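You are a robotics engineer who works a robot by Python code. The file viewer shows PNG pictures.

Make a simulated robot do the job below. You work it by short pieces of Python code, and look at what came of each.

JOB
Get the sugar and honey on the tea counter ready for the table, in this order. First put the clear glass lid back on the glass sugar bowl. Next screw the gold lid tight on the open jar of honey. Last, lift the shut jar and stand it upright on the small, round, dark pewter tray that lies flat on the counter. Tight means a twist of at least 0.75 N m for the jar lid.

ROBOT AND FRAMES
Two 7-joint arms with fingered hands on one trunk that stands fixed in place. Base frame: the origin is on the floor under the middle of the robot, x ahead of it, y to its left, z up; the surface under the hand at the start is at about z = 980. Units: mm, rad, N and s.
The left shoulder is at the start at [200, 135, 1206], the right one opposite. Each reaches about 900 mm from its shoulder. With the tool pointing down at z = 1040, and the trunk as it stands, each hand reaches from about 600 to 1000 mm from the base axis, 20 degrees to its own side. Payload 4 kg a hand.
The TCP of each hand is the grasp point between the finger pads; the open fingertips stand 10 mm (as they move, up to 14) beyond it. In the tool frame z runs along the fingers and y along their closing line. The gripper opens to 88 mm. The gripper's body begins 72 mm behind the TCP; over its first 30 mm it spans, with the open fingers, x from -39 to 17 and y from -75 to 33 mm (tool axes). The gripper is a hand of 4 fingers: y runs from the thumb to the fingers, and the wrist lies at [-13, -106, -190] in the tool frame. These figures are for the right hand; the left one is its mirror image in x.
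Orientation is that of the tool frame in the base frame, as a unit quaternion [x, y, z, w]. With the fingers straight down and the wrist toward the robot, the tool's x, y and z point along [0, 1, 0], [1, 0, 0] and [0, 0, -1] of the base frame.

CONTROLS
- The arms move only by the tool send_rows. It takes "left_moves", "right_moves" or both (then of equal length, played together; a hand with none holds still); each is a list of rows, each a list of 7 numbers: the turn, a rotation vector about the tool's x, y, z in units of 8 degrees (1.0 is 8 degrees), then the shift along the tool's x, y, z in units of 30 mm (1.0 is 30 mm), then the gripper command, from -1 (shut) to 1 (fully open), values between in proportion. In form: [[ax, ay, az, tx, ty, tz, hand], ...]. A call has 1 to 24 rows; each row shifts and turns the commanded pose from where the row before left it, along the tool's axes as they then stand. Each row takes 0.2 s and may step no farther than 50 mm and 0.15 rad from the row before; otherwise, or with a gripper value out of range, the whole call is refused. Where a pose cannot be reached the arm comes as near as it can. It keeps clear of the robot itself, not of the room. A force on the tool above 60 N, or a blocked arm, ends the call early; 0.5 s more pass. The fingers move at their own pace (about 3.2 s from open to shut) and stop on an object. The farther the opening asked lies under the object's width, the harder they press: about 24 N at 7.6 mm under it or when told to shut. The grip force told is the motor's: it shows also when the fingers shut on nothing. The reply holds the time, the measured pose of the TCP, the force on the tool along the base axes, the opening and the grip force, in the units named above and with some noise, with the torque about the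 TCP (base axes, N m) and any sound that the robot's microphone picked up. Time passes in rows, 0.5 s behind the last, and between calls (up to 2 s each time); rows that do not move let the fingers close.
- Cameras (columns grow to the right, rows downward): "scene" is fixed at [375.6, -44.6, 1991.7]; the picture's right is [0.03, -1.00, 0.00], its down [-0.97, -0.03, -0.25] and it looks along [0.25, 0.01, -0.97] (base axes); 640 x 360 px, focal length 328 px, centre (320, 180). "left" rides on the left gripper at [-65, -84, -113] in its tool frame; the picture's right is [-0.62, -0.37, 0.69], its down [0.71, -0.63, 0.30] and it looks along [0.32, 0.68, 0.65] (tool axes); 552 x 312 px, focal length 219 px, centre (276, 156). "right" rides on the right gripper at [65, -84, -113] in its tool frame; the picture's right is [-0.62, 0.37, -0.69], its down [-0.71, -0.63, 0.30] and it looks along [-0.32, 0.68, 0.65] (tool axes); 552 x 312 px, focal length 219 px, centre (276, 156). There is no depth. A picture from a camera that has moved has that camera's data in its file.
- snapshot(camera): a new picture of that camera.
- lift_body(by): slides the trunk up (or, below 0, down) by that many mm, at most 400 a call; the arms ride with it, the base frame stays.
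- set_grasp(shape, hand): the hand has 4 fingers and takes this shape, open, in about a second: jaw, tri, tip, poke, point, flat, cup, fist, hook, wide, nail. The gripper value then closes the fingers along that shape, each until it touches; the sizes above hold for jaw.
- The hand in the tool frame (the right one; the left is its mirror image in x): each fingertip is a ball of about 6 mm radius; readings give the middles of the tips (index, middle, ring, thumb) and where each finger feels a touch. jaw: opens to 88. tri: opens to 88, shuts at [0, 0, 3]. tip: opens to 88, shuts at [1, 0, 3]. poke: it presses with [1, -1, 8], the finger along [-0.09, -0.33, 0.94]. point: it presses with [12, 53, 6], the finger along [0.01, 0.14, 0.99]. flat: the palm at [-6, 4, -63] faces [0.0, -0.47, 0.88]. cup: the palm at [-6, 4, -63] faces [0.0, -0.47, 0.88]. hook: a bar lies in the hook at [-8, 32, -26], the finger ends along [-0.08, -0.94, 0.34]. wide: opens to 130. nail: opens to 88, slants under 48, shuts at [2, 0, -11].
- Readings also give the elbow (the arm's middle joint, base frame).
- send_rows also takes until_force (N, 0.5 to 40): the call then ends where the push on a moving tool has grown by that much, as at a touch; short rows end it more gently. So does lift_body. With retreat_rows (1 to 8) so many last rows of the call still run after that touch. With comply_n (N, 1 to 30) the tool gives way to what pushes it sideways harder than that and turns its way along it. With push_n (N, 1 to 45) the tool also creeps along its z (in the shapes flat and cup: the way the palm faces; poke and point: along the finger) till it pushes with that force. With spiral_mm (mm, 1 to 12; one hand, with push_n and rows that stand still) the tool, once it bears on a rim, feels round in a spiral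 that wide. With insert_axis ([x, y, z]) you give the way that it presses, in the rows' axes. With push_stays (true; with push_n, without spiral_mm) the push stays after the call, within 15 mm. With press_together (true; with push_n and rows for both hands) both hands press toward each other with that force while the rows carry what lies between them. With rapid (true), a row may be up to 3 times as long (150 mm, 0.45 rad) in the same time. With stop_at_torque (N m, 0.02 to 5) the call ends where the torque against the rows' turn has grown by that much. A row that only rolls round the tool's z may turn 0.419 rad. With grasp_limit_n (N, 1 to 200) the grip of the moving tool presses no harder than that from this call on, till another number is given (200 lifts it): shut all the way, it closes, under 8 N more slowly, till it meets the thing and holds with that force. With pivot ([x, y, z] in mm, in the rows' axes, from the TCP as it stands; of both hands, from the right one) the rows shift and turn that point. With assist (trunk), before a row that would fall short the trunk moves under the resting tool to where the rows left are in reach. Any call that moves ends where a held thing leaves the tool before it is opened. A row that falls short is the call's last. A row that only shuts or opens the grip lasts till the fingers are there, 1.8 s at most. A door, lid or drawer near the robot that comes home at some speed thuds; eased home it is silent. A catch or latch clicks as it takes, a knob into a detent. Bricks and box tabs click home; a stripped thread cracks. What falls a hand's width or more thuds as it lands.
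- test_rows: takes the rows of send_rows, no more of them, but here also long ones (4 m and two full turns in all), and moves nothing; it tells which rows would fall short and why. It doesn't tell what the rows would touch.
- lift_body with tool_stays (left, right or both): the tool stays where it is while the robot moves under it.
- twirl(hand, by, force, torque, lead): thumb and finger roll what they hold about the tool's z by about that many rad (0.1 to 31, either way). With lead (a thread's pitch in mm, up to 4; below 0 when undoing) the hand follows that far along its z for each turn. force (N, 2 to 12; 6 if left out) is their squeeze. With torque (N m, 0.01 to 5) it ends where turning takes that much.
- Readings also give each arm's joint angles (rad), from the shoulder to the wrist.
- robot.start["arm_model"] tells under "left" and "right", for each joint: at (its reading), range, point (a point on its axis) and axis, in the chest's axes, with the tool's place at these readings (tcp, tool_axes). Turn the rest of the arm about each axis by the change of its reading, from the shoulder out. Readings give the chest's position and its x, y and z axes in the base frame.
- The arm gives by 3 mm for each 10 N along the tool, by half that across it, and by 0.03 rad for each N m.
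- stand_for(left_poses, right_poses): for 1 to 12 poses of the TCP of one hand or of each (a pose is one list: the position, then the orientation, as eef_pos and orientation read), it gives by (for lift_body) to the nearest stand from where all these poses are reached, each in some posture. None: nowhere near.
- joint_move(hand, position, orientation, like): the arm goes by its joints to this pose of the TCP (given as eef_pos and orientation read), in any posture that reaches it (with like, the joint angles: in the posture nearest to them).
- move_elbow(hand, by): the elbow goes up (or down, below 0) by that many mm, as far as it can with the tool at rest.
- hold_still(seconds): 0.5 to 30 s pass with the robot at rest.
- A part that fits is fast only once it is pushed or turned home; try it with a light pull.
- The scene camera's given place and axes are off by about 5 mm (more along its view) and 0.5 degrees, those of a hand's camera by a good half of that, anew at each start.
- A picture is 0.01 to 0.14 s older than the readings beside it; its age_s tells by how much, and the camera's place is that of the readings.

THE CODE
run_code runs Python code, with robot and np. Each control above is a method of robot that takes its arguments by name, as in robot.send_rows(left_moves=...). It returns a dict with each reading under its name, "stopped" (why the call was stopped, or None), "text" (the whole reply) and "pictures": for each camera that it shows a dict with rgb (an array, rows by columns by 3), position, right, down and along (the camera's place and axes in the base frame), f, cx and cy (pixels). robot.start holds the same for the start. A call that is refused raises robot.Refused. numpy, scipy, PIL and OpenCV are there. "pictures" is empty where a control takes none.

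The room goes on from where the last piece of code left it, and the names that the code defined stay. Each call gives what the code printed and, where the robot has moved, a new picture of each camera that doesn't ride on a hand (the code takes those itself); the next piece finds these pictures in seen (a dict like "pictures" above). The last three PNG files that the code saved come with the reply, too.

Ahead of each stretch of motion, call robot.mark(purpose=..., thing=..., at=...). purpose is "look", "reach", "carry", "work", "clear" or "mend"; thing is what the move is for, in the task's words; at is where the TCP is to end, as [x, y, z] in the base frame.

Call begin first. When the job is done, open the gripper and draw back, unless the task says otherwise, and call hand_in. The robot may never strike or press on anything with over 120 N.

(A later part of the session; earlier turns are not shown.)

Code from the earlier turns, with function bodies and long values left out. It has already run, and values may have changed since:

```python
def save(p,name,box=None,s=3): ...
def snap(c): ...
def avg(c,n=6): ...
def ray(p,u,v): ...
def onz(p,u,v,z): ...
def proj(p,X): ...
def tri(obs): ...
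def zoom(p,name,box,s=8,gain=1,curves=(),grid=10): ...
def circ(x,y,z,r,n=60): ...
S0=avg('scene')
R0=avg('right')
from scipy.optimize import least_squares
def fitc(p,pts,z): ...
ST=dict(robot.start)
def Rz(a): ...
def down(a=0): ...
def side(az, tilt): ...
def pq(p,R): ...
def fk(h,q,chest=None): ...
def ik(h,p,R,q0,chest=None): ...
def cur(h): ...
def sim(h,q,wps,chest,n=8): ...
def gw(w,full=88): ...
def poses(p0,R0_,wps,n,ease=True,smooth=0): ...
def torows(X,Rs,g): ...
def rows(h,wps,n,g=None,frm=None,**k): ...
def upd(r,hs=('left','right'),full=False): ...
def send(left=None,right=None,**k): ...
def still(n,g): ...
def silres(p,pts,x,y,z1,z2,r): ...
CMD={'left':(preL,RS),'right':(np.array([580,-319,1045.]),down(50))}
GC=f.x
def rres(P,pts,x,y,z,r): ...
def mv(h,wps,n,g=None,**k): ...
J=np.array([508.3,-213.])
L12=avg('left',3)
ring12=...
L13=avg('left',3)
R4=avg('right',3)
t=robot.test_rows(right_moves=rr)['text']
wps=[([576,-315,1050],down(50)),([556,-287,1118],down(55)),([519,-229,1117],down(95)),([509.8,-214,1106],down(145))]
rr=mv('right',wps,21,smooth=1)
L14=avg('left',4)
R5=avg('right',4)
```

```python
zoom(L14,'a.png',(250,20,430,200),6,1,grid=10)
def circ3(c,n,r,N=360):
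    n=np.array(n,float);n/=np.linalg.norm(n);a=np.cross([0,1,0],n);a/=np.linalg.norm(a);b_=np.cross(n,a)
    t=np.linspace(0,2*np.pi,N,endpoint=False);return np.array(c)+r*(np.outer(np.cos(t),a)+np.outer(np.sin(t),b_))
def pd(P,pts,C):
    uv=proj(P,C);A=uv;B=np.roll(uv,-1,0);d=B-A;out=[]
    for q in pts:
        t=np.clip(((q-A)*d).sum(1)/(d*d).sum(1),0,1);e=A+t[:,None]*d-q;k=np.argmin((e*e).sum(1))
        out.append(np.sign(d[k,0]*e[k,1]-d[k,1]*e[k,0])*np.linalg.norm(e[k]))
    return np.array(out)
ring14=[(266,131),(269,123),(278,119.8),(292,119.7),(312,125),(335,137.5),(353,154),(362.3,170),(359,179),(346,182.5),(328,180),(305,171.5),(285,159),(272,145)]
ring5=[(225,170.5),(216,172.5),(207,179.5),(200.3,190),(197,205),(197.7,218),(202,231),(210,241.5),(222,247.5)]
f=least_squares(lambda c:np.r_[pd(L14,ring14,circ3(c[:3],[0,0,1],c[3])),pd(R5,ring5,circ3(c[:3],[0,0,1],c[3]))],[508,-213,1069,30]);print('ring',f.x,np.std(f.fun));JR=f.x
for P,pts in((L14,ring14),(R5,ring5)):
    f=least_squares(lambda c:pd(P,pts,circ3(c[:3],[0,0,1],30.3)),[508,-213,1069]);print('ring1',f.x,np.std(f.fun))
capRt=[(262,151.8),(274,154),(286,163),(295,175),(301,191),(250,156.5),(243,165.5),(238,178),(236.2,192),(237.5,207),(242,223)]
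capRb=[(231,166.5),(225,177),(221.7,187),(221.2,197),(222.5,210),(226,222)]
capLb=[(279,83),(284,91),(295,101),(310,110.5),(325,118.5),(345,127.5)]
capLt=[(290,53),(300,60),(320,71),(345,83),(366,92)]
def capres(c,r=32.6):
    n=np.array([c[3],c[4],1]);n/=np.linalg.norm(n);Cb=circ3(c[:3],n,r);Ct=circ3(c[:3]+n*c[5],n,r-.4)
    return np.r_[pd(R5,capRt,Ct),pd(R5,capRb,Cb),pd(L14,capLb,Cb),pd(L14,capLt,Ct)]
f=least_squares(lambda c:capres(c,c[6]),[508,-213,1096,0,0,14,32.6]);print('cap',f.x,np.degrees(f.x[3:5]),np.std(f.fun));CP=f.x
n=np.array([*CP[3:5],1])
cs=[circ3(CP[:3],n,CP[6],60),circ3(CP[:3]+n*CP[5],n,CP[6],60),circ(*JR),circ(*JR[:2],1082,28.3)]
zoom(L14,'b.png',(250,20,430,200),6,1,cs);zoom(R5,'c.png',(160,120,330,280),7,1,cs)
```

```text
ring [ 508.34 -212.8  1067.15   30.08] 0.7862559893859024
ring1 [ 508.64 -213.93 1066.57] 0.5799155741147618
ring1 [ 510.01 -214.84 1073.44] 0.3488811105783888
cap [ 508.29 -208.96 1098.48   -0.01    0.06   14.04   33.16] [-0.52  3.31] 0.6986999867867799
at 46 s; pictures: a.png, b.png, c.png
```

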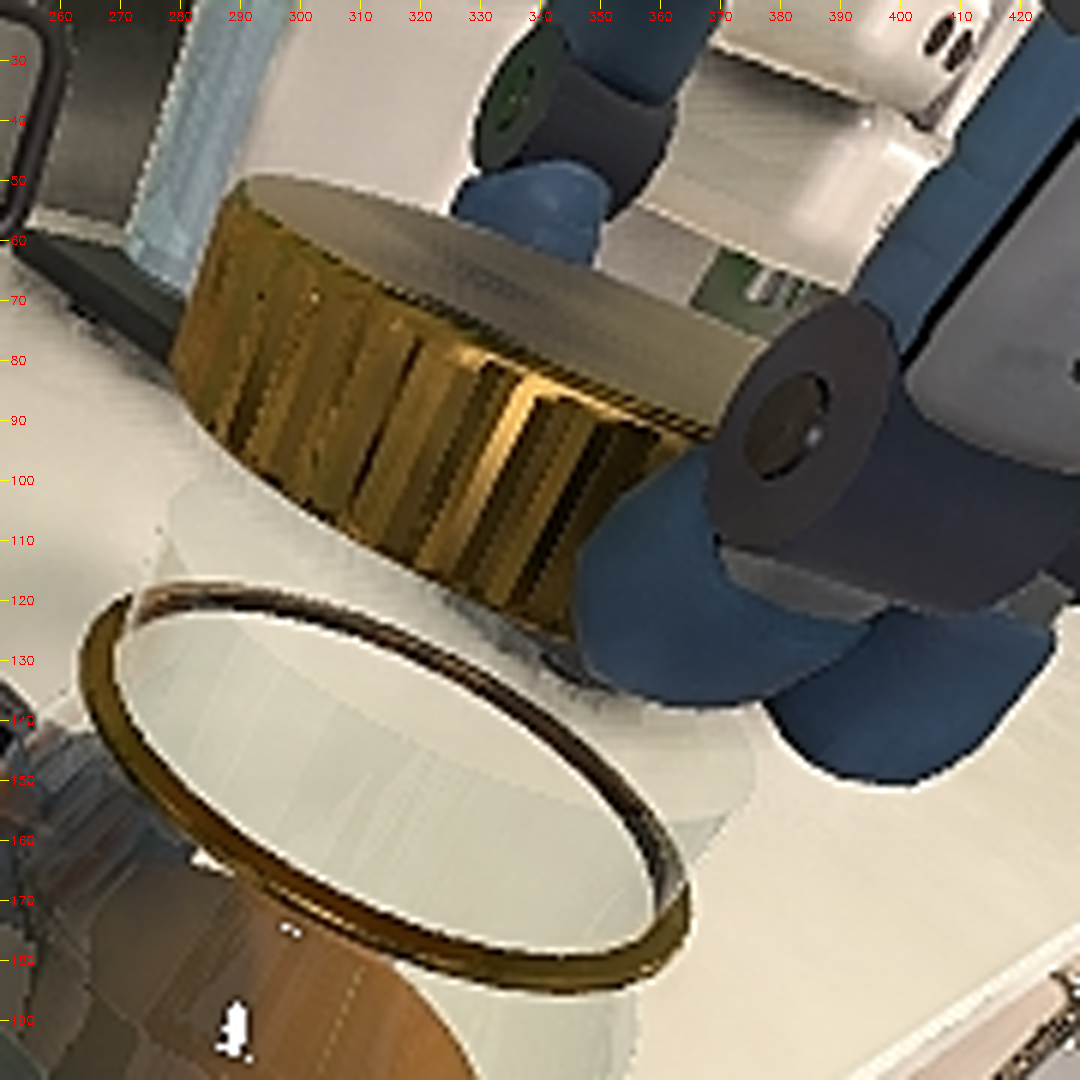

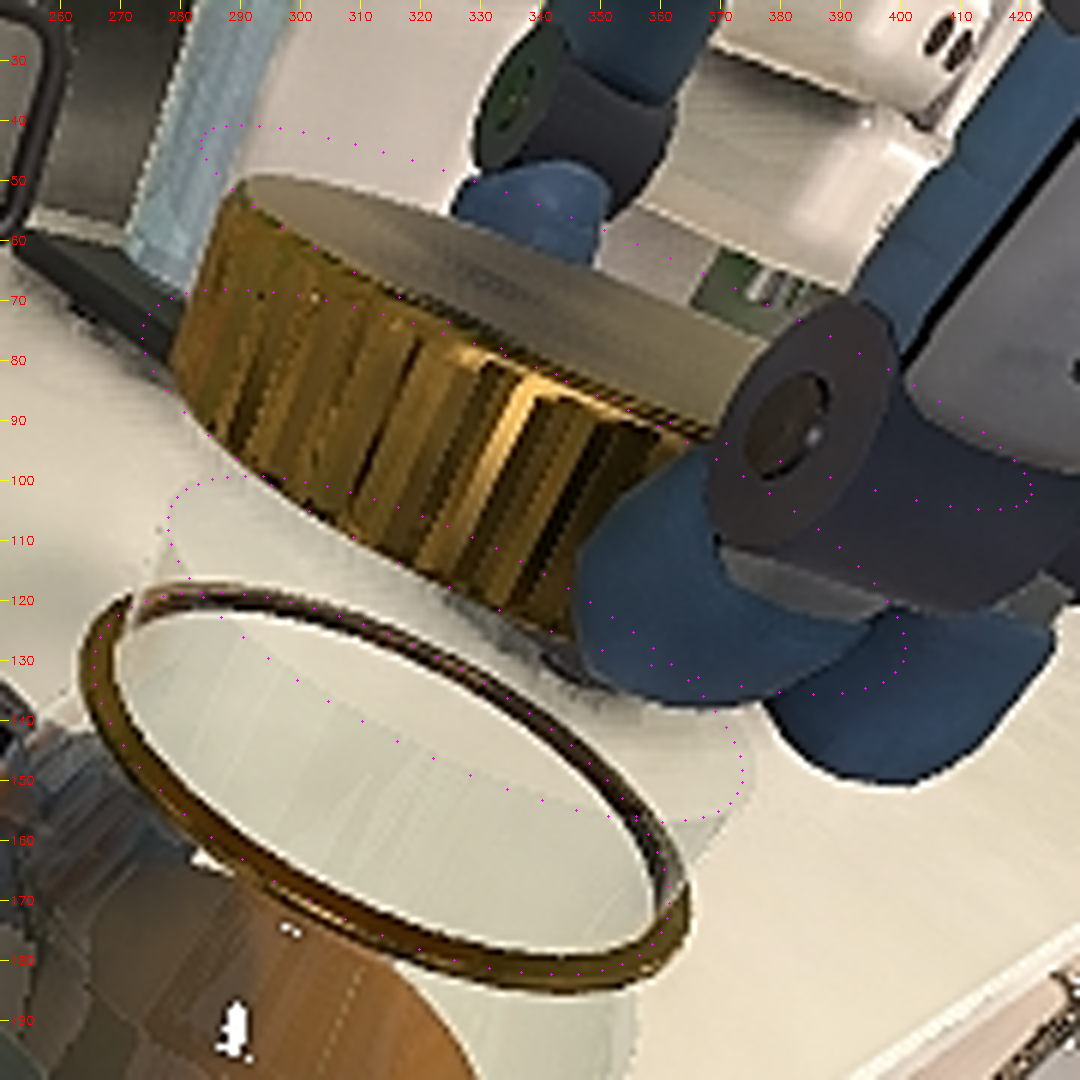

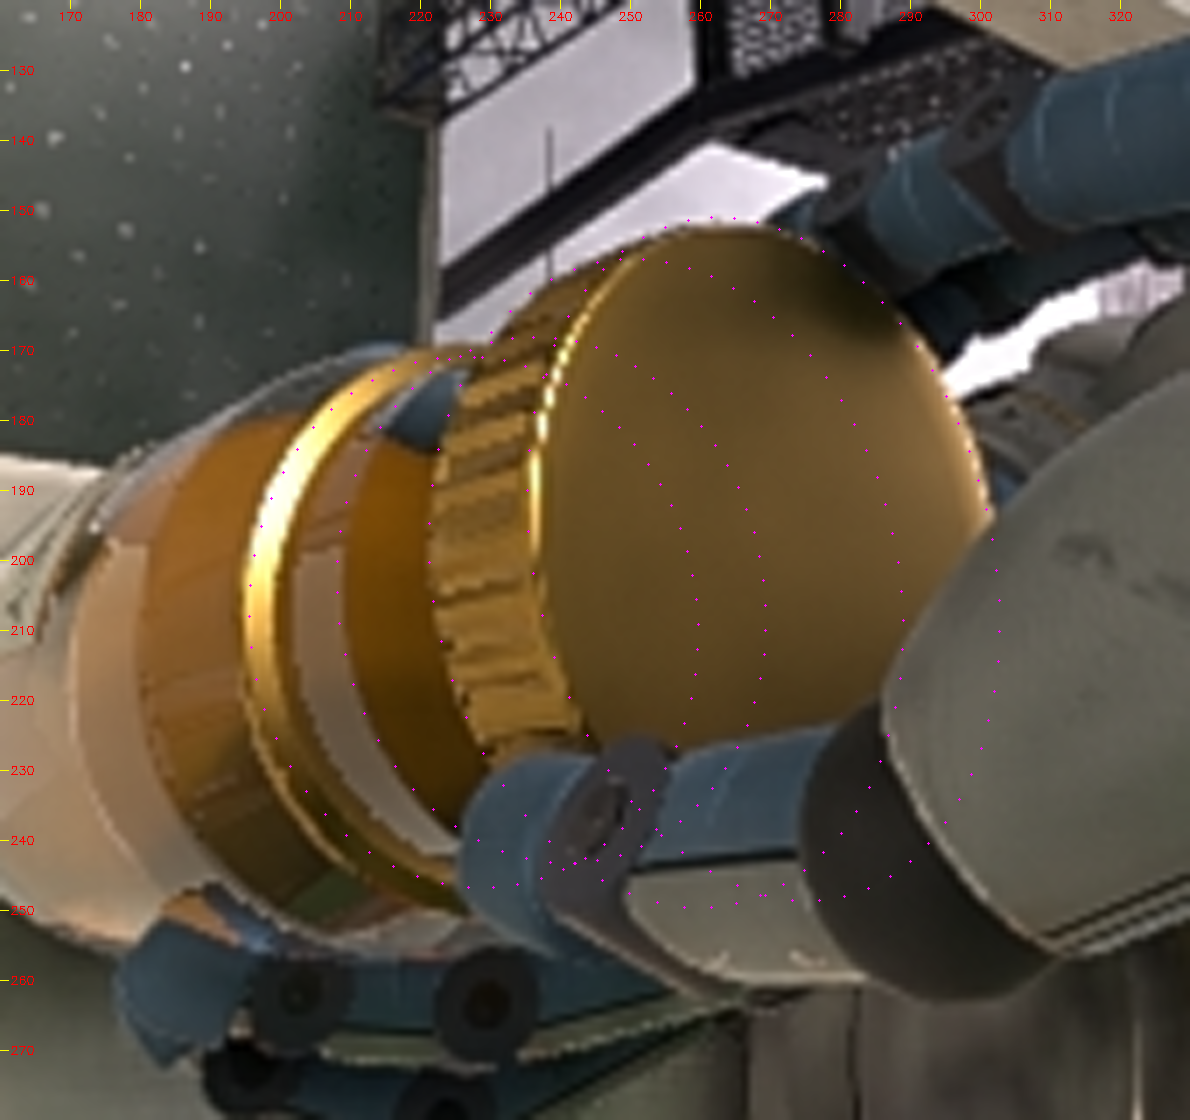

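```python
capLt=[(290,50),(290.5,52.5),(300,59.5),(320,70.3),(345,82.3),(366,91),(296,49),(308,51.3),(323,56),(350,66),(376,77)]
capLb=[(278.3,80),(279.3,84),(284,91),(295,101),(310,110.5),(325,118.5),(345,127.5)]
def sh(P,d): Q=dict(P);Q['position']=P['position']+d;return Q
def allres(c):
    Rc=sh(R5,c[11:14]);n=np.array([c[3],c[4],1]);n/=np.linalg.norm(n);Cb=circ3(c[:3],n,c[6]);Ct=circ3(c[:3]+n*c[5],n,c[6]-.8);Rg=circ3(c[7:10],[0,0,1],c[10])
    return np.r_[pd(Rc,capRt,Ct),pd(Rc,capRb,Cb),pd(L14,capLb,Cb),pd(L14,capLt,Ct),pd(L14,ring14,Rg),pd(Rc,ring5,Rg),c[11:14]*.2]
f=least_squares(allres,[508,-213,1096,0,0,14,32.6,508,-213,1068,30,0,0,0]);c=f.x;print(c,np.degrees(c[3:5]),np.std(f.fun))
n=np.array([*c[3:5],1]);CP=c.copy()
cs=[circ3(c[:3],n,c[6],60),circ3(c[:3]+n*c[5],n,c[6]-.8,60),circ(*c[7:11]),circ(*c[7:9],1082,28.3)]
zoom(L14,'b.png',(250,20,430,200),6,1,cs);zoom(sh(R5,c[11:14]),'c.png',(160,120,330,280),7,1,cs)
```

```text
[ 507.59 -211.33 1095.93    0.03    0.02   14.61   32.31  509.   -214.57 1066.25   30.54   -0.26   -1.67   -3.19] [1.62 1.14] 0.43736006272703143
at 46 s; pictures: b.png, c.png
```

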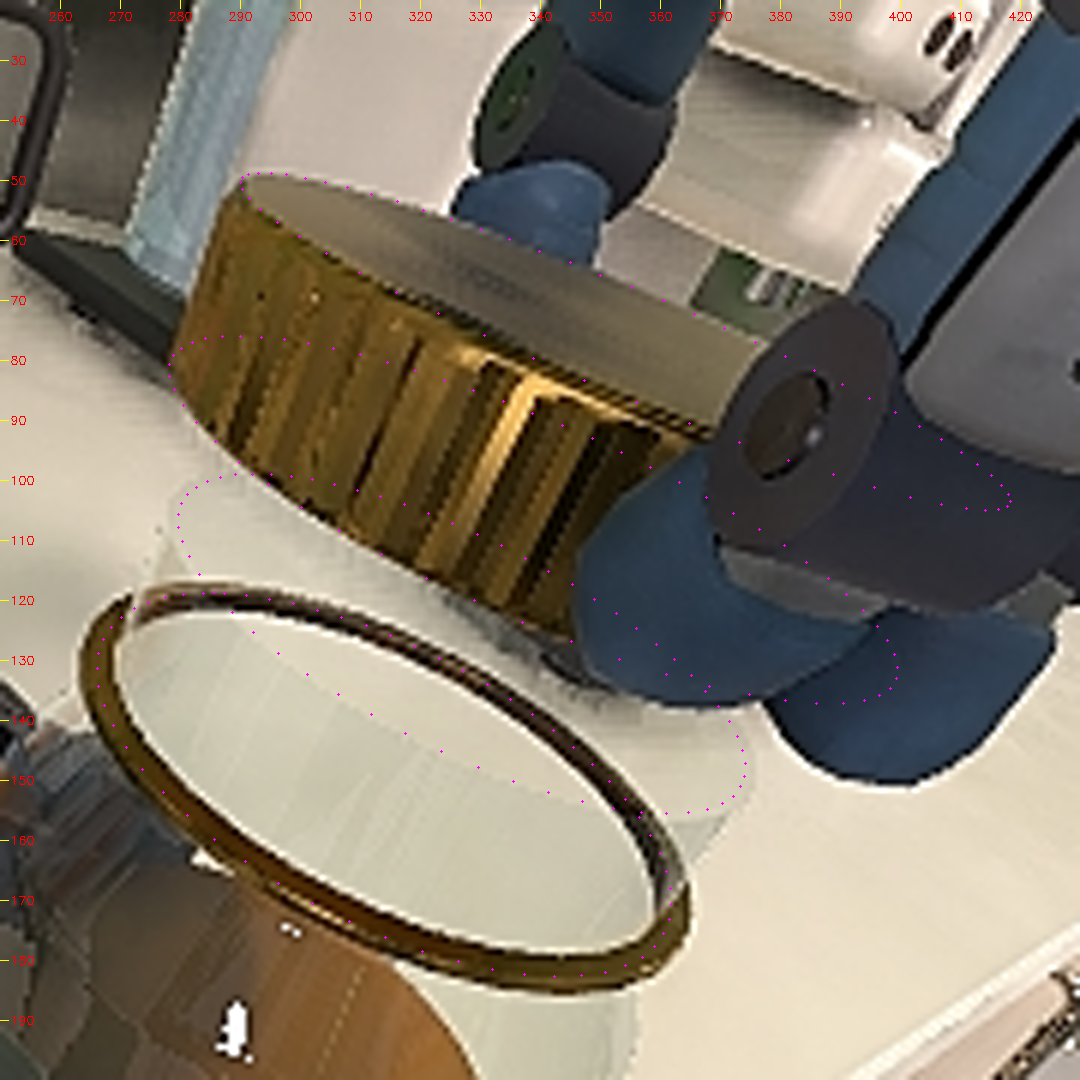

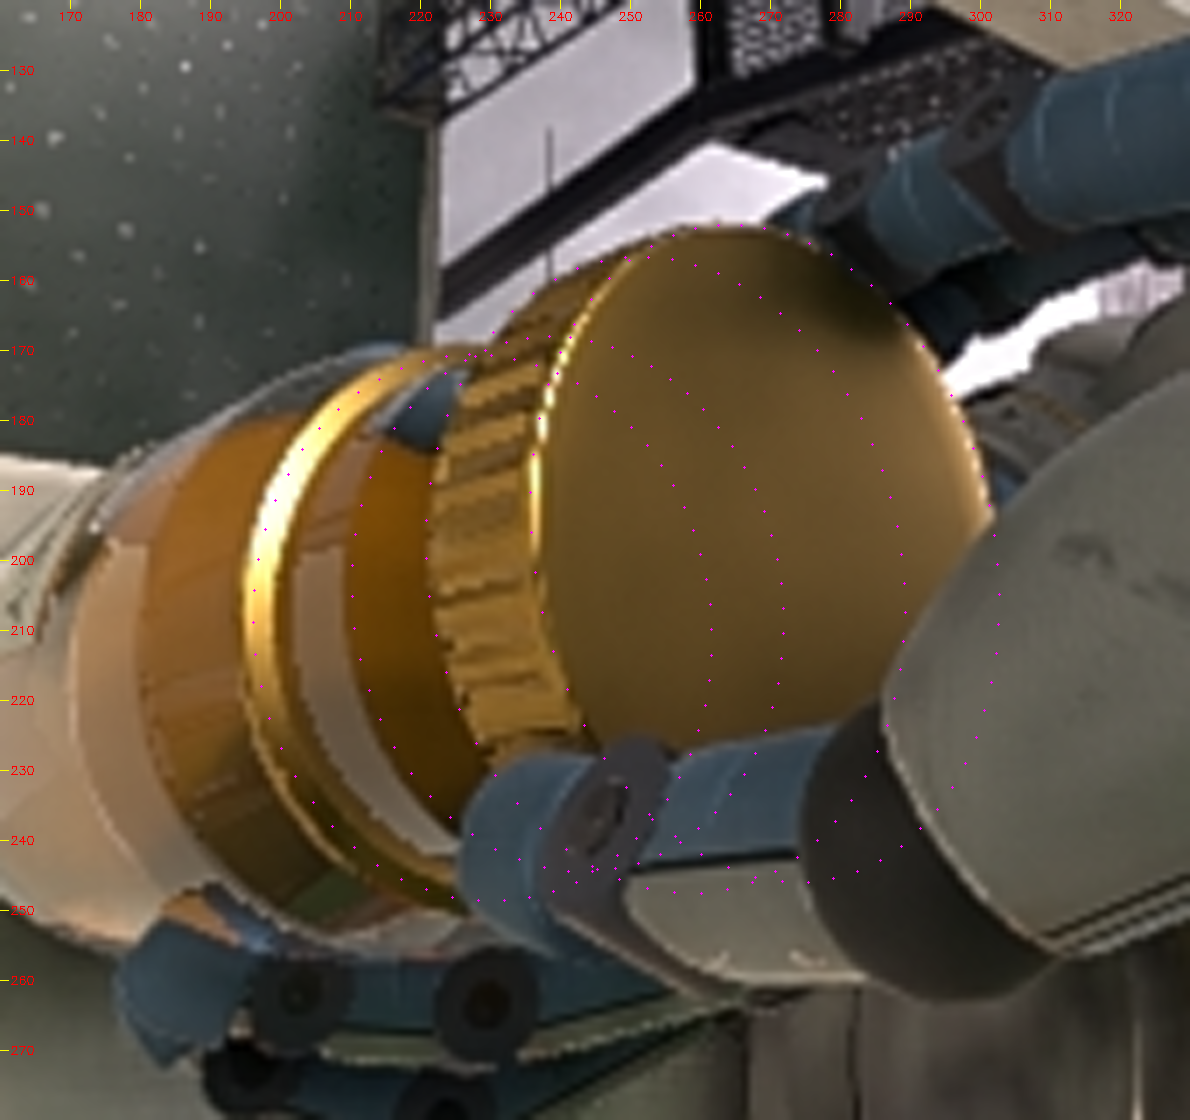

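```python
p0=CMD['right'][0];tg=p0[:2]+[1.2,-2.6]
rr=mv('right',[([*tg,1099],down(145)),([*tg,1077],down(145))],9,ease=False)
send(right=rr,until_force=5)
print(ST['left_contact_force'],ST['left_ft_torque'])
L15=avg('left',4);R6=avg('right',4)
zoom(L15,'a.png',(240,50,440,220),6,1,grid=10)
zoom(R6,'b.png',(160,120,330,280),7,1,grid=10)
```

```text
t 48.7 stopped stopped in row 9 (right hand): the force on the tool changed by as much as was asked; the commanded pose now lies on the row's line, as far along as the tool got chest 1203.7
   right_eef_pos: [511.1, -216.9, 1084.9]
   right_orientation: [-0.462, 0.887, 0.001, 0.0]
   right_contact_force: [-0.8, 1.1, 0.8]
   right_ft_torque: [0.02, -0.08, -0.02]
   right_gripper_width: 56.1
   right_gripper_force: 23.6
   right_shape: tri
   right_fingertips: [[7.0, 36.6, 4.9], [-7.3, 36.8, 2.8], [-21.4, -2.2, -55.3], [0.6, -32.6, 3.1]]
   right_touch: [[6.4, 33.0, 2.7], [-7.0, 34.0, 2.6], -, [1.0, -29.2, 3.0]]
   right_joint angles: [0.428, 0.487, 0.138, 2.004, 0.136, 1.276, -2.899]
   right_elbow: [386.6, -213.0, 1507.7]
   right joints allow a turn about the tool's z of: [2.094, -1.745]
   stopped in row 9 (right hand): the force on the tool changed by as much as was asked; the commanded pose now lies on the row's line, as far along as the tool got
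[0.0, -0.7, 0.7] [0.04, 0.15, 0.03]
at 49 s; pictures: scene, a.png, b.png
```

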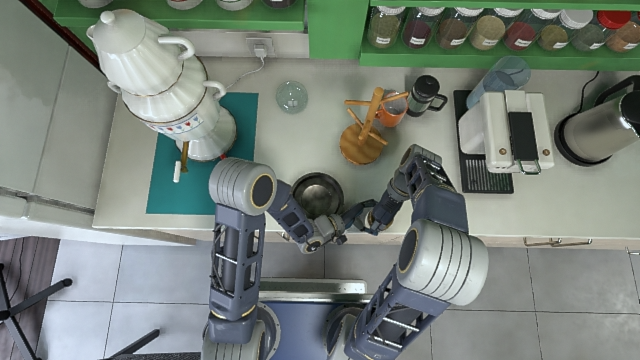

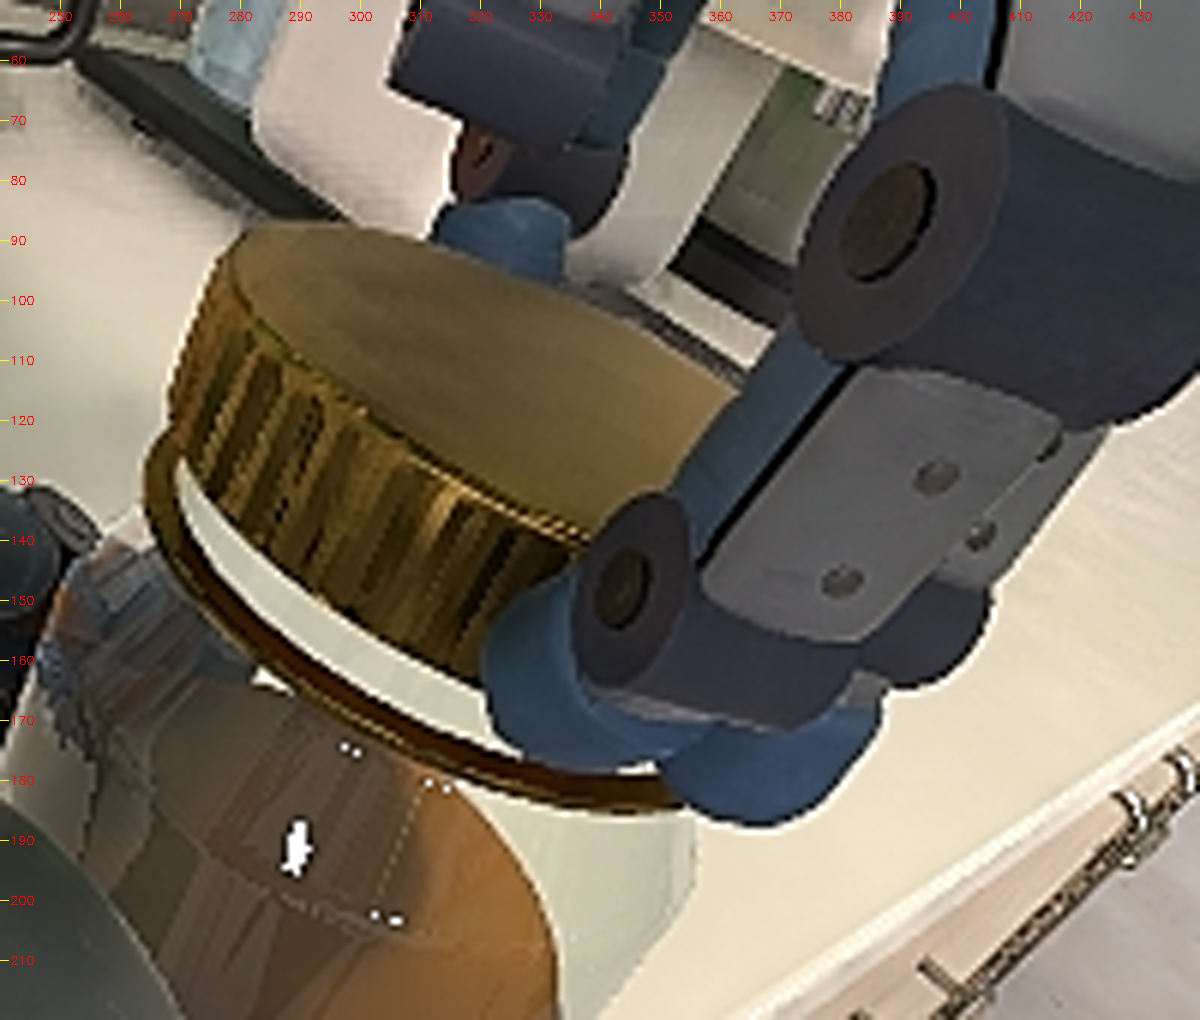

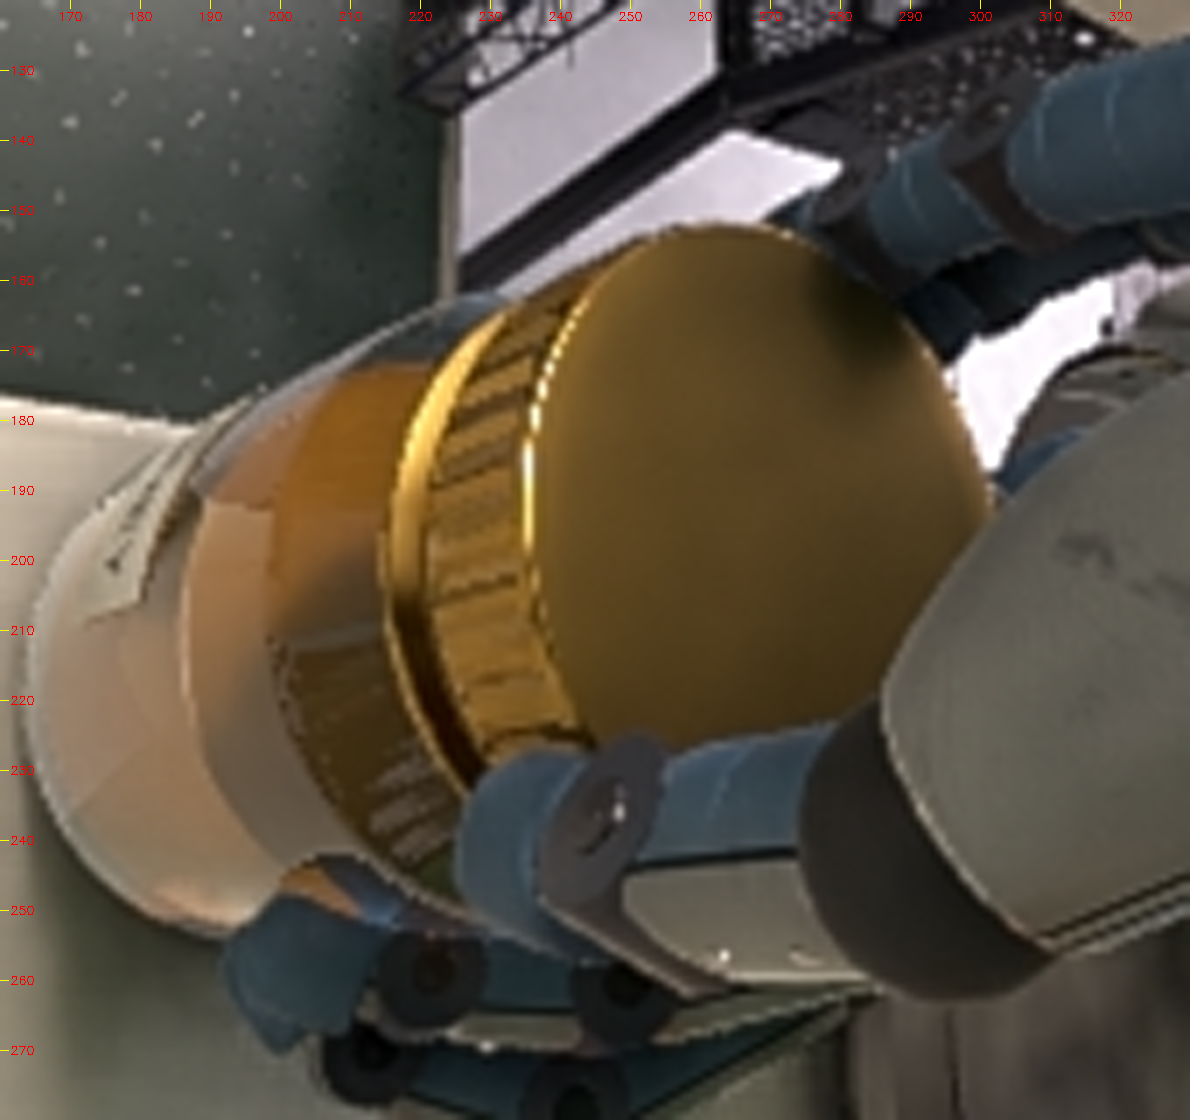

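```python
robot.mark(purpose='work',thing='gold lid',at=[507,-216,1083])
def yaw(h='right'):
    R=cur(h)[1];return np.degrees(np.arctan2(R[1,1],R[0,1]))
def look2():
    global LL,RR_
    print('yaw',yaw(),'left',ST['left_eef_pos'],ST['left_contact_force'],ST['left_ft_torque'],ST['left_gripper_width'],ST['left_gripper_force'])
    LL=avg('left',2);RR_=avg('right',2)
    zoom(LL,'a.png',(220,60,420,290),4,1,grid=20)
    zoom(RR_,'b.png',(150,120,330,290),5,1,grid=20)
send(right=[[0,0,113/14/8,0,0,0,-1.0]]*14,pivot=[0,3,0],push_n=6,stop_at_torque=0.8)
look2()
```

```text
t 52.0 stopped None chest 1203.8
   right_eef_pos: [507.7, -215.7, 1083.5]
   right_orientation: [0.484, 0.875, 0.001, 0.002]
   right_contact_force: [0.8, 4.9, 5.5]
   right_ft_torque: [0.02, -0.06, 0.07]
   right_gripper_width: 56.0
   right_gripper_force: 23.9
   right_shape: tri
   right_fingertips: [[7.7, 37.0, 4.6], [-7.3, 36.8, 2.8], [-21.4, -2.2, -55.3], [1.2, -32.1, 3.4]]
   right_touch: [[5.3, 33.8, 3.0], [-6.7, 34.9, 3.2], -, [1.3, -28.9, 2.8]]
   right_joint angles: [0.634, 0.188, 0.051, 2.541, 1.408, 0.583, -2.436]
   right_elbow: [285.6, -195.0, 1551.5]
   right joints allow a turn about the tool's z of: [0.0, -3.665]
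yaw 32.10254414545801 left [506.6, -215.2, 1023.5] [1.3, -2.9, -0.1] [0.03, -0.05, -0.06] 57.2 24.1
at 52 s; pictures: scene, a.png, b.png
```

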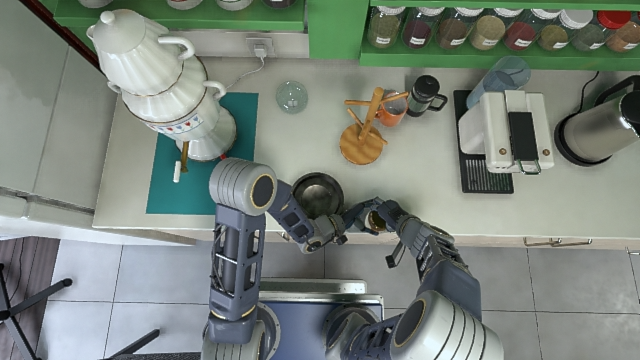

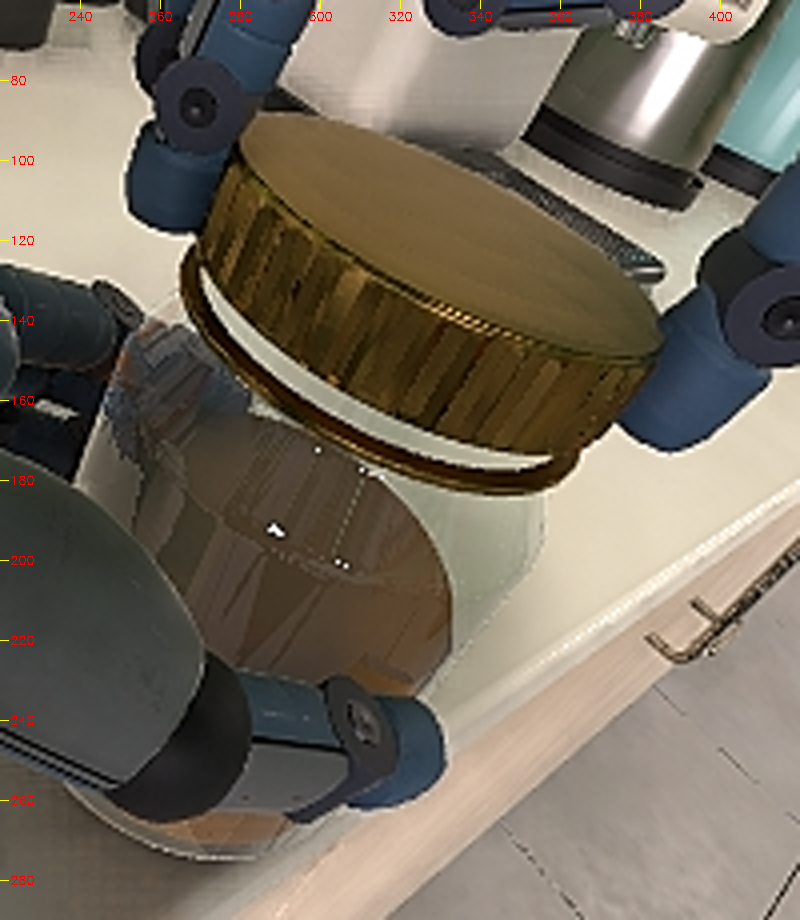

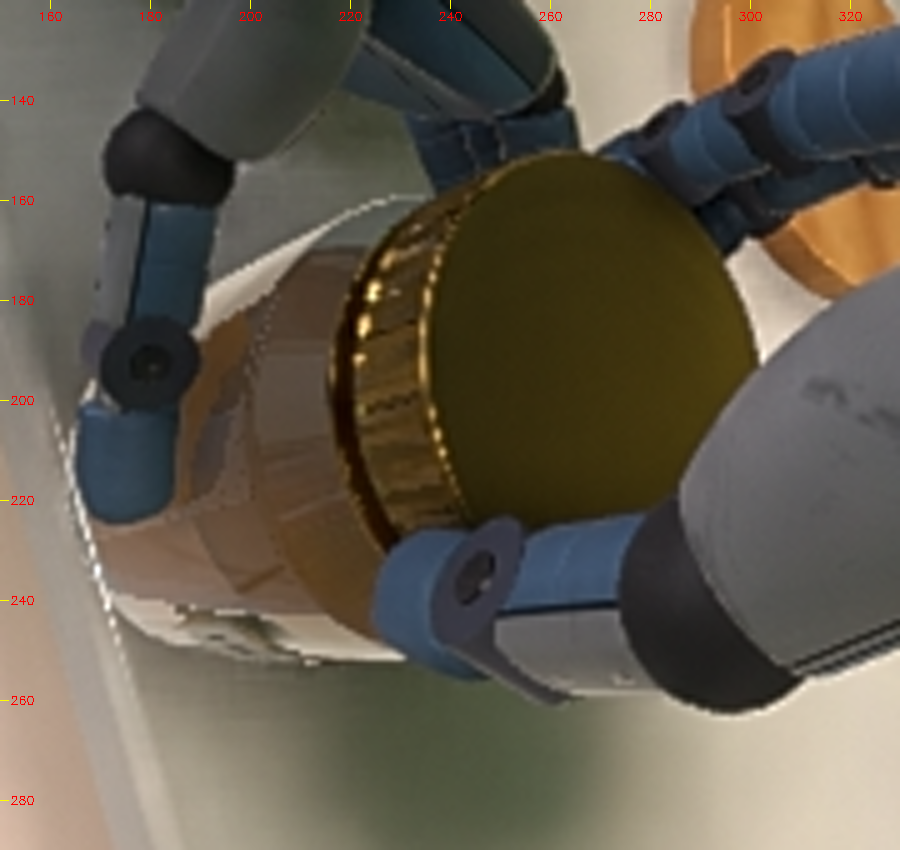

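```python
def regrip(y_to,shift):
    y0=yaw();R=cur('right')[1];g=gw(83);d=y_to-y0;s=np.array(shift,float)/2/30
    n=int(np.ceil((d-16)/18))
    rr=still(1,g)+[[0,0,-1.0,*map(float,R.T@s),g]]+[[0,0,-(d-16)/n/8,0,0,0,g]]*n+[[0,0,-1.0,*map(float,down(y_to-8).T@s),g]]+still(2,-1)
    return send(right=rr)
robot.mark(purpose='work',thing='gold lid',at=[508,-215,1082])
regrip(145,[3.7,1.7,1.0])
print(ST['left_contact_force'])
if ST['stopped'] is None and ST['right_gripper_width']>50 and np.linalg.norm(ST['right_contact_force'])<10:
    send(right=[[0,0,112/14/8,0,0,0,-1.0]]*14,pivot=[0,2.5,0],push_n=6,stop_at_torque=0.8)
look2()
```

```text
t 57.7 stopped None chest 1203.7
   right_eef_pos: [509.7, -213.1, 1083.0]
   right_orientation: [-0.458, 0.889, 0.001, 0.001]
   right_contact_force: [0.5, -0.4, 0.3]
   right_mean force: [0.46, 0.12, -0.32]
   right_ft_torque: [0.03, 0.03, -0.05]
   right_gripper_width: 50.9
   right_gripper_force: 23.9
   right_shape: tri
   right_fingertips: [[7.3, 33.6, 3.5], [-8.0, 35.3, 2.8], [-21.5, -6.6, -50.9], [-0.4, -34.9, 1.8]]
   right_touch: [[6.0, 31.1, 3.6], [-6.5, 32.0, 3.2], -, [0.5, -32.5, 2.4]]
   right_joint angles: [0.466, 0.49, 0.188, 2.012, 0.126, 1.262, -2.871]
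   right_elbow: [383.4, -219.1, 1503.4]
   right joints allow a turn about the tool's z of: [1.92, -1.745]
[-0.4, -0.6, -0.2]
t 60.9 stopped None chest 1203.8
   right_eef_pos: [506.6, -213.5, 1082.3]
   right_orientation: [0.479, 0.878, 0.003, 0.001]
   right_contact_force: [3.9, 2.1, 5.4]
   right_ft_torque: [0.01, -0.05, 0.1]
   right_gripper_width: 50.1
   right_gripper_force: 23.9
   right_shape: tri
   right_fingertips: [[7.3, 33.6, 3.5], [-8.4, 35.5, 3.2], [-21.2, -4.0, -55.2], [-0.1, -34.2, 3.5]]
   right_touch: [[6.7, 32.5, 3.2], [-6.5, 31.9, 2.8], -, [-0.9, -30.7, 2.1]]
   right_joint angles: [0.686, 0.199, 0.108, 2.541, 1.408, 0.578, -2.443]
   right_elbow: [284.5, -200.1, 1549.4]
   right joints allow a turn about the tool's z of: [0.0, -3.665]
yaw 32.76973747102773 left [506.3, -214.4, 1022.9] [-2.3, -1.6, 0.5] [-0.01, -0.04, -0.04] 56.4 23.5
at 61 s; pictures: scene, a.png, b.png
```

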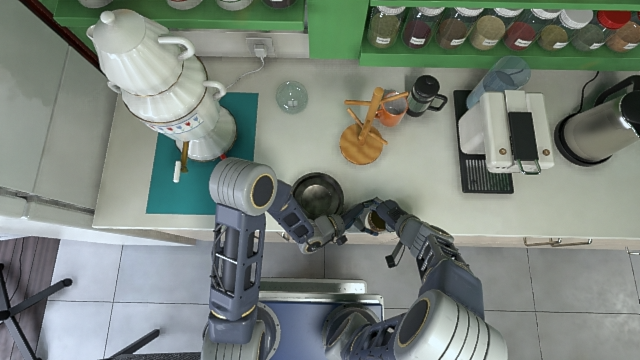

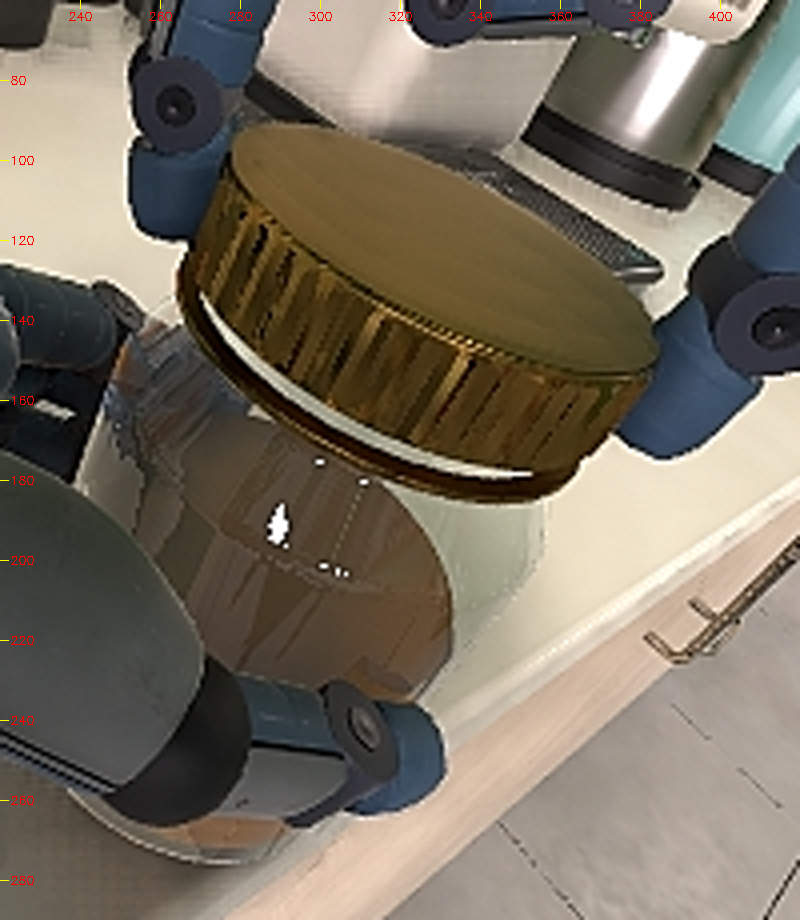

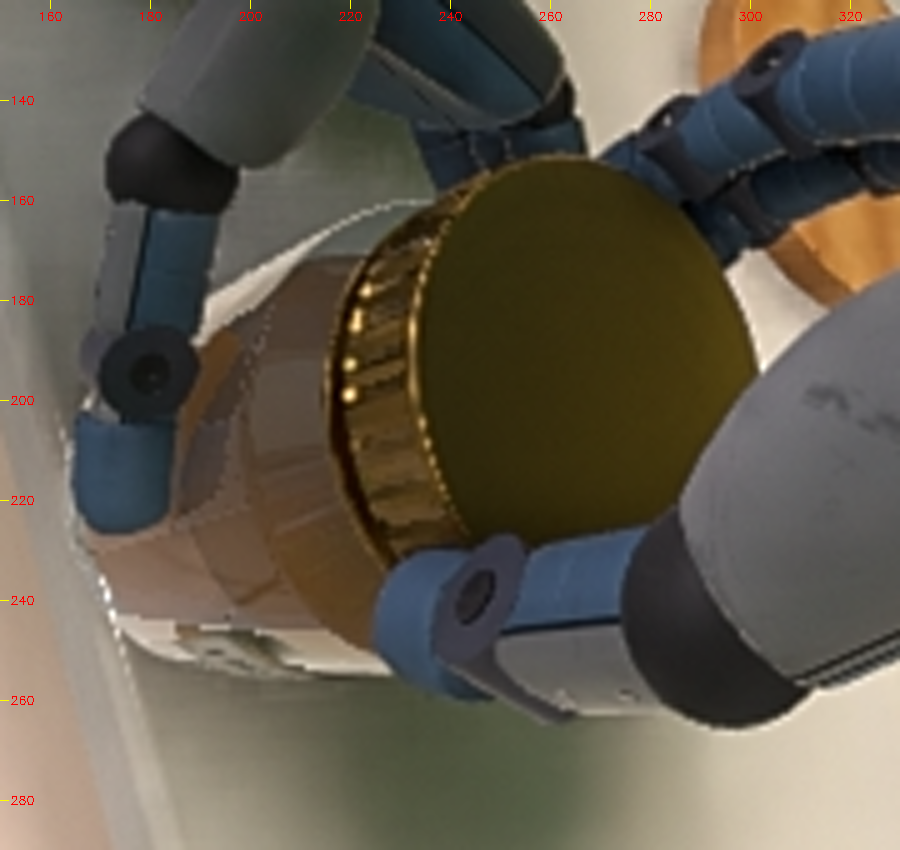

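```python
robot.mark(purpose='work',thing='gold lid',at=[509,-213,1081])
regrip(145,[3.0,0.6,0.7])
print(ST['left_contact_force'])
if ST['stopped'] is None and ST['right_gripper_width']>45 and np.linalg.norm(ST['right_contact_force'])<10:
    ft=np.array(ST['right_fingertips']);py=float((ft[:2,1].mean()+ft[3,1])/2+0.3);print('pivot',py)
    send(right=[[0,0,112/20/8,0,0,0,-1.0]]*20,pivot=[0,py,0],push_n=6,stop_at_torque=0.7)
look2()
```

```text
t 66.8 stopped None chest 1203.7
   right_eef_pos: [508.1, -213.9, 1079.0]
   right_orientation: [-0.462, 0.887, 0.001, -0.001]
   right_contact_force: [-0.5, 1.6, 0.0]
   right_mean force: [-0.27, 0.7, 0.16]
   right_ft_torque: [-0.01, 0.01, -0.01]
   right_gripper_width: 56.8
   right_gripper_force: 24.2
   right_shape: tri
   right_fingertips: [[8.3, 32.2, 3.1], [-7.8, 33.0, 2.9], [-21.5, -5.1, -51.9], [-0.8, -36.9, 2.7]]
   right_touch: [[7.4, 29.5, 3.5], [-7.2, 30.5, 3.0], -, [-0.3, -34.3, 2.7]]
   right_joint angles: [0.497, 0.499, 0.234, 2.019, 0.105, 1.25, -2.852]
   right_elbow: [383.7, -224.6, 1502.9]
   right joints allow a turn about the tool's z of: [1.92, -1.745]
[0.9, -0.3, 0.2]
pivot -1.8499999999999985
t 69.5 stopped stopped in row 9 (right hand): the torque grew by the amount asked; the commanded pose is now the measured one chest 1203.7
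   right_eef_pos: [509.0, -212.4, 1077.9]
   right_orientation: [-0.12, 0.993, 0.001, 0.0]
   right_contact_force: [-0.5, 0.4, 1.7]
   right_ft_torque: [-0.05, 0.01, 0.73]
   right_gripper_width: 54.8
   right_gripper_force: 24.1
   right_shape: tri
   right_fingertips: [[8.8, 31.8, 2.8], [-6.6, 33.1, 3.7], [-21.0, -3.5, -55.6], [-1.8, -36.9, 2.2]]
   right_touch: [[7.6, 28.6, 2.6], [-7.1, 30.3, 3.2], -, [-1.4, -33.6, 1.5]]
   right_joint angles: [0.621, 0.433, 0.175, 2.142, 0.478, 1.065, -2.599]
   right_elbow: [350.7, -237.1, 1517.8]
   right joints allow a turn about the tool's z of: [1.222, -2.443]
   stopped in row 9 (right hand): the torque grew by the amount asked; the commanded pose is now the measured one
yaw 103.78111028636759 left [507.6, -214.8, 1024.1] [1.0, -2.8, 1.9] [-0.01, 0.06, -0.71] 56.1 23.8
at 69 s; pictures: scene, a.png, b.png
```

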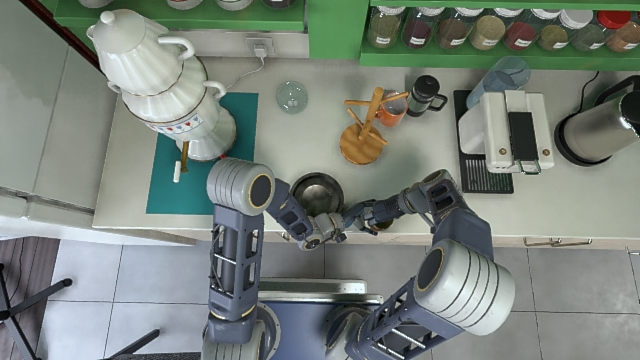

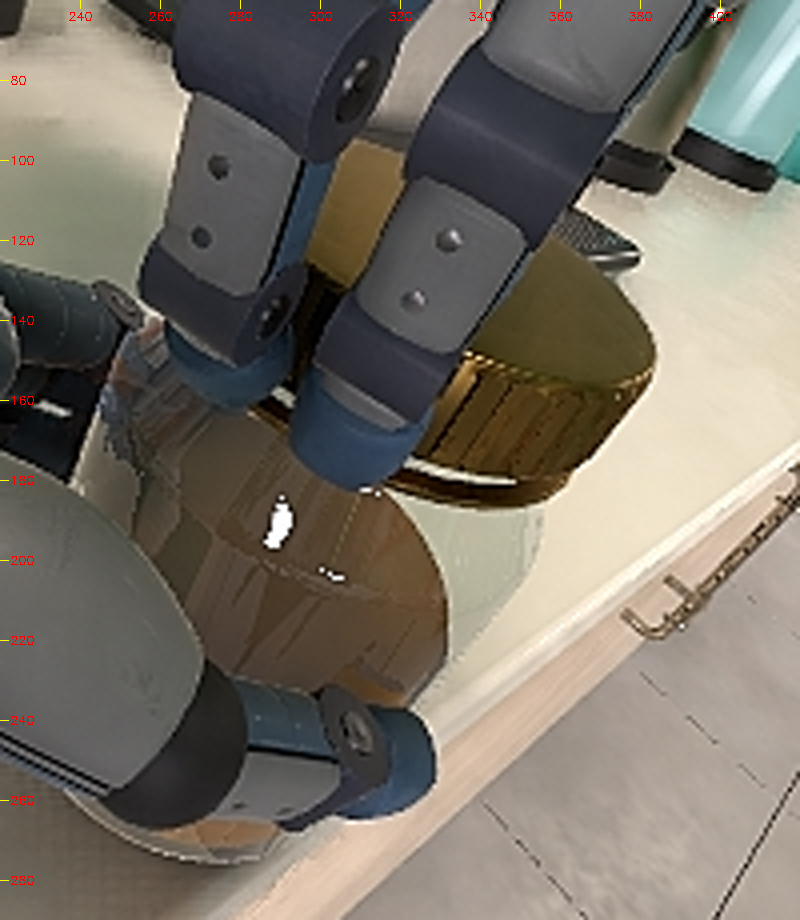

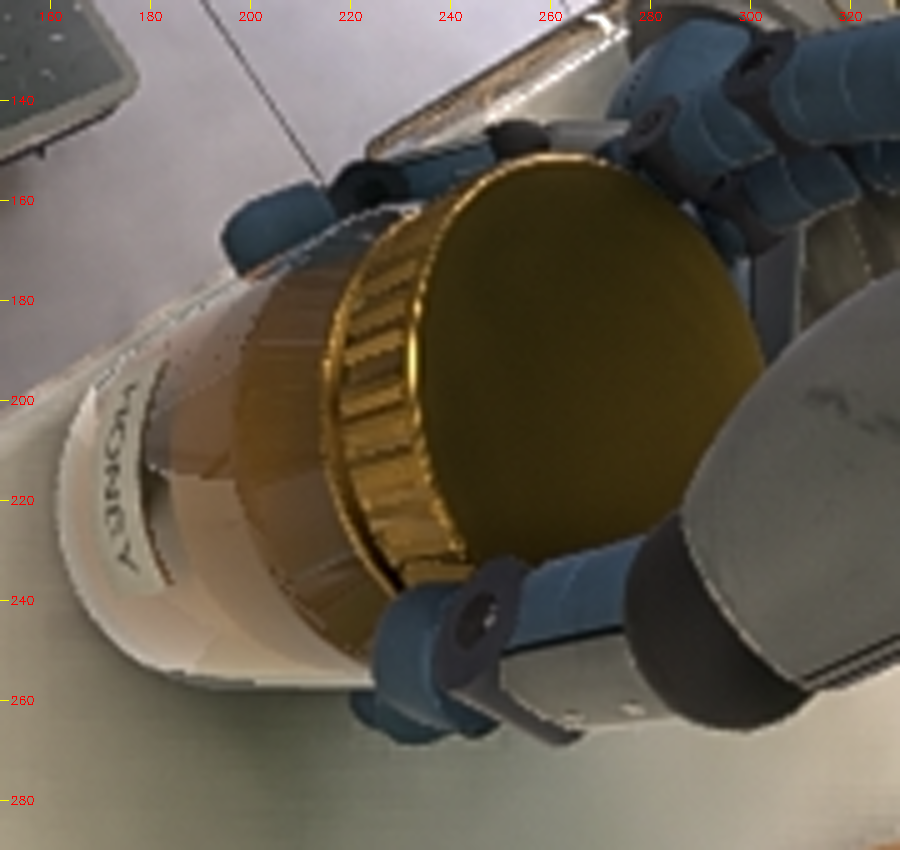

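```python
send(right=[[0,0,1.5/8,0,0,0,-1.0]]*8,pivot=[0,py,0],stop_at_torque=0.3)
look2()
```

```text
t 71.8 stopped None chest 1203.8
   right_eef_pos: [508.1, -210.8, 1077.8]
   right_orientation: [-0.018, 1.0, 0.003, -0.002]
   right_contact_force: [-5.5, 0.3, 2.1]
   right_ft_torque: [-0.03, 0.05, 0.54]
   right_gripper_width: 52.3
   right_gripper_force: 24.2
   right_shape: tri
   right_fingertips: [[7.2, 30.2, 2.5], [-8.0, 33.6, 2.9], [-21.0, -3.5, -55.6], [1.6, -36.8, 3.5]]
   right_touch: [[7.7, 26.7, 3.3], [-8.5, 30.3, 3.2], -, [2.7, -34.1, 2.9]]
   right_joint angles: [0.653, 0.403, 0.161, 2.197, 0.592, 0.998, -2.541]
   right_elbow: [343.8, -235.2, 1522.0]
   right joints allow a turn about the tool's z of: [1.047, -2.618]
yaw 92.06174876124791 left [508.5, -214.7, 1023.0] [4.3, -1.5, 0.5] [-0.05, 0.16, -0.65] 56.1 23.9
at 72 s; pictures: scene, a.png, b.png
```

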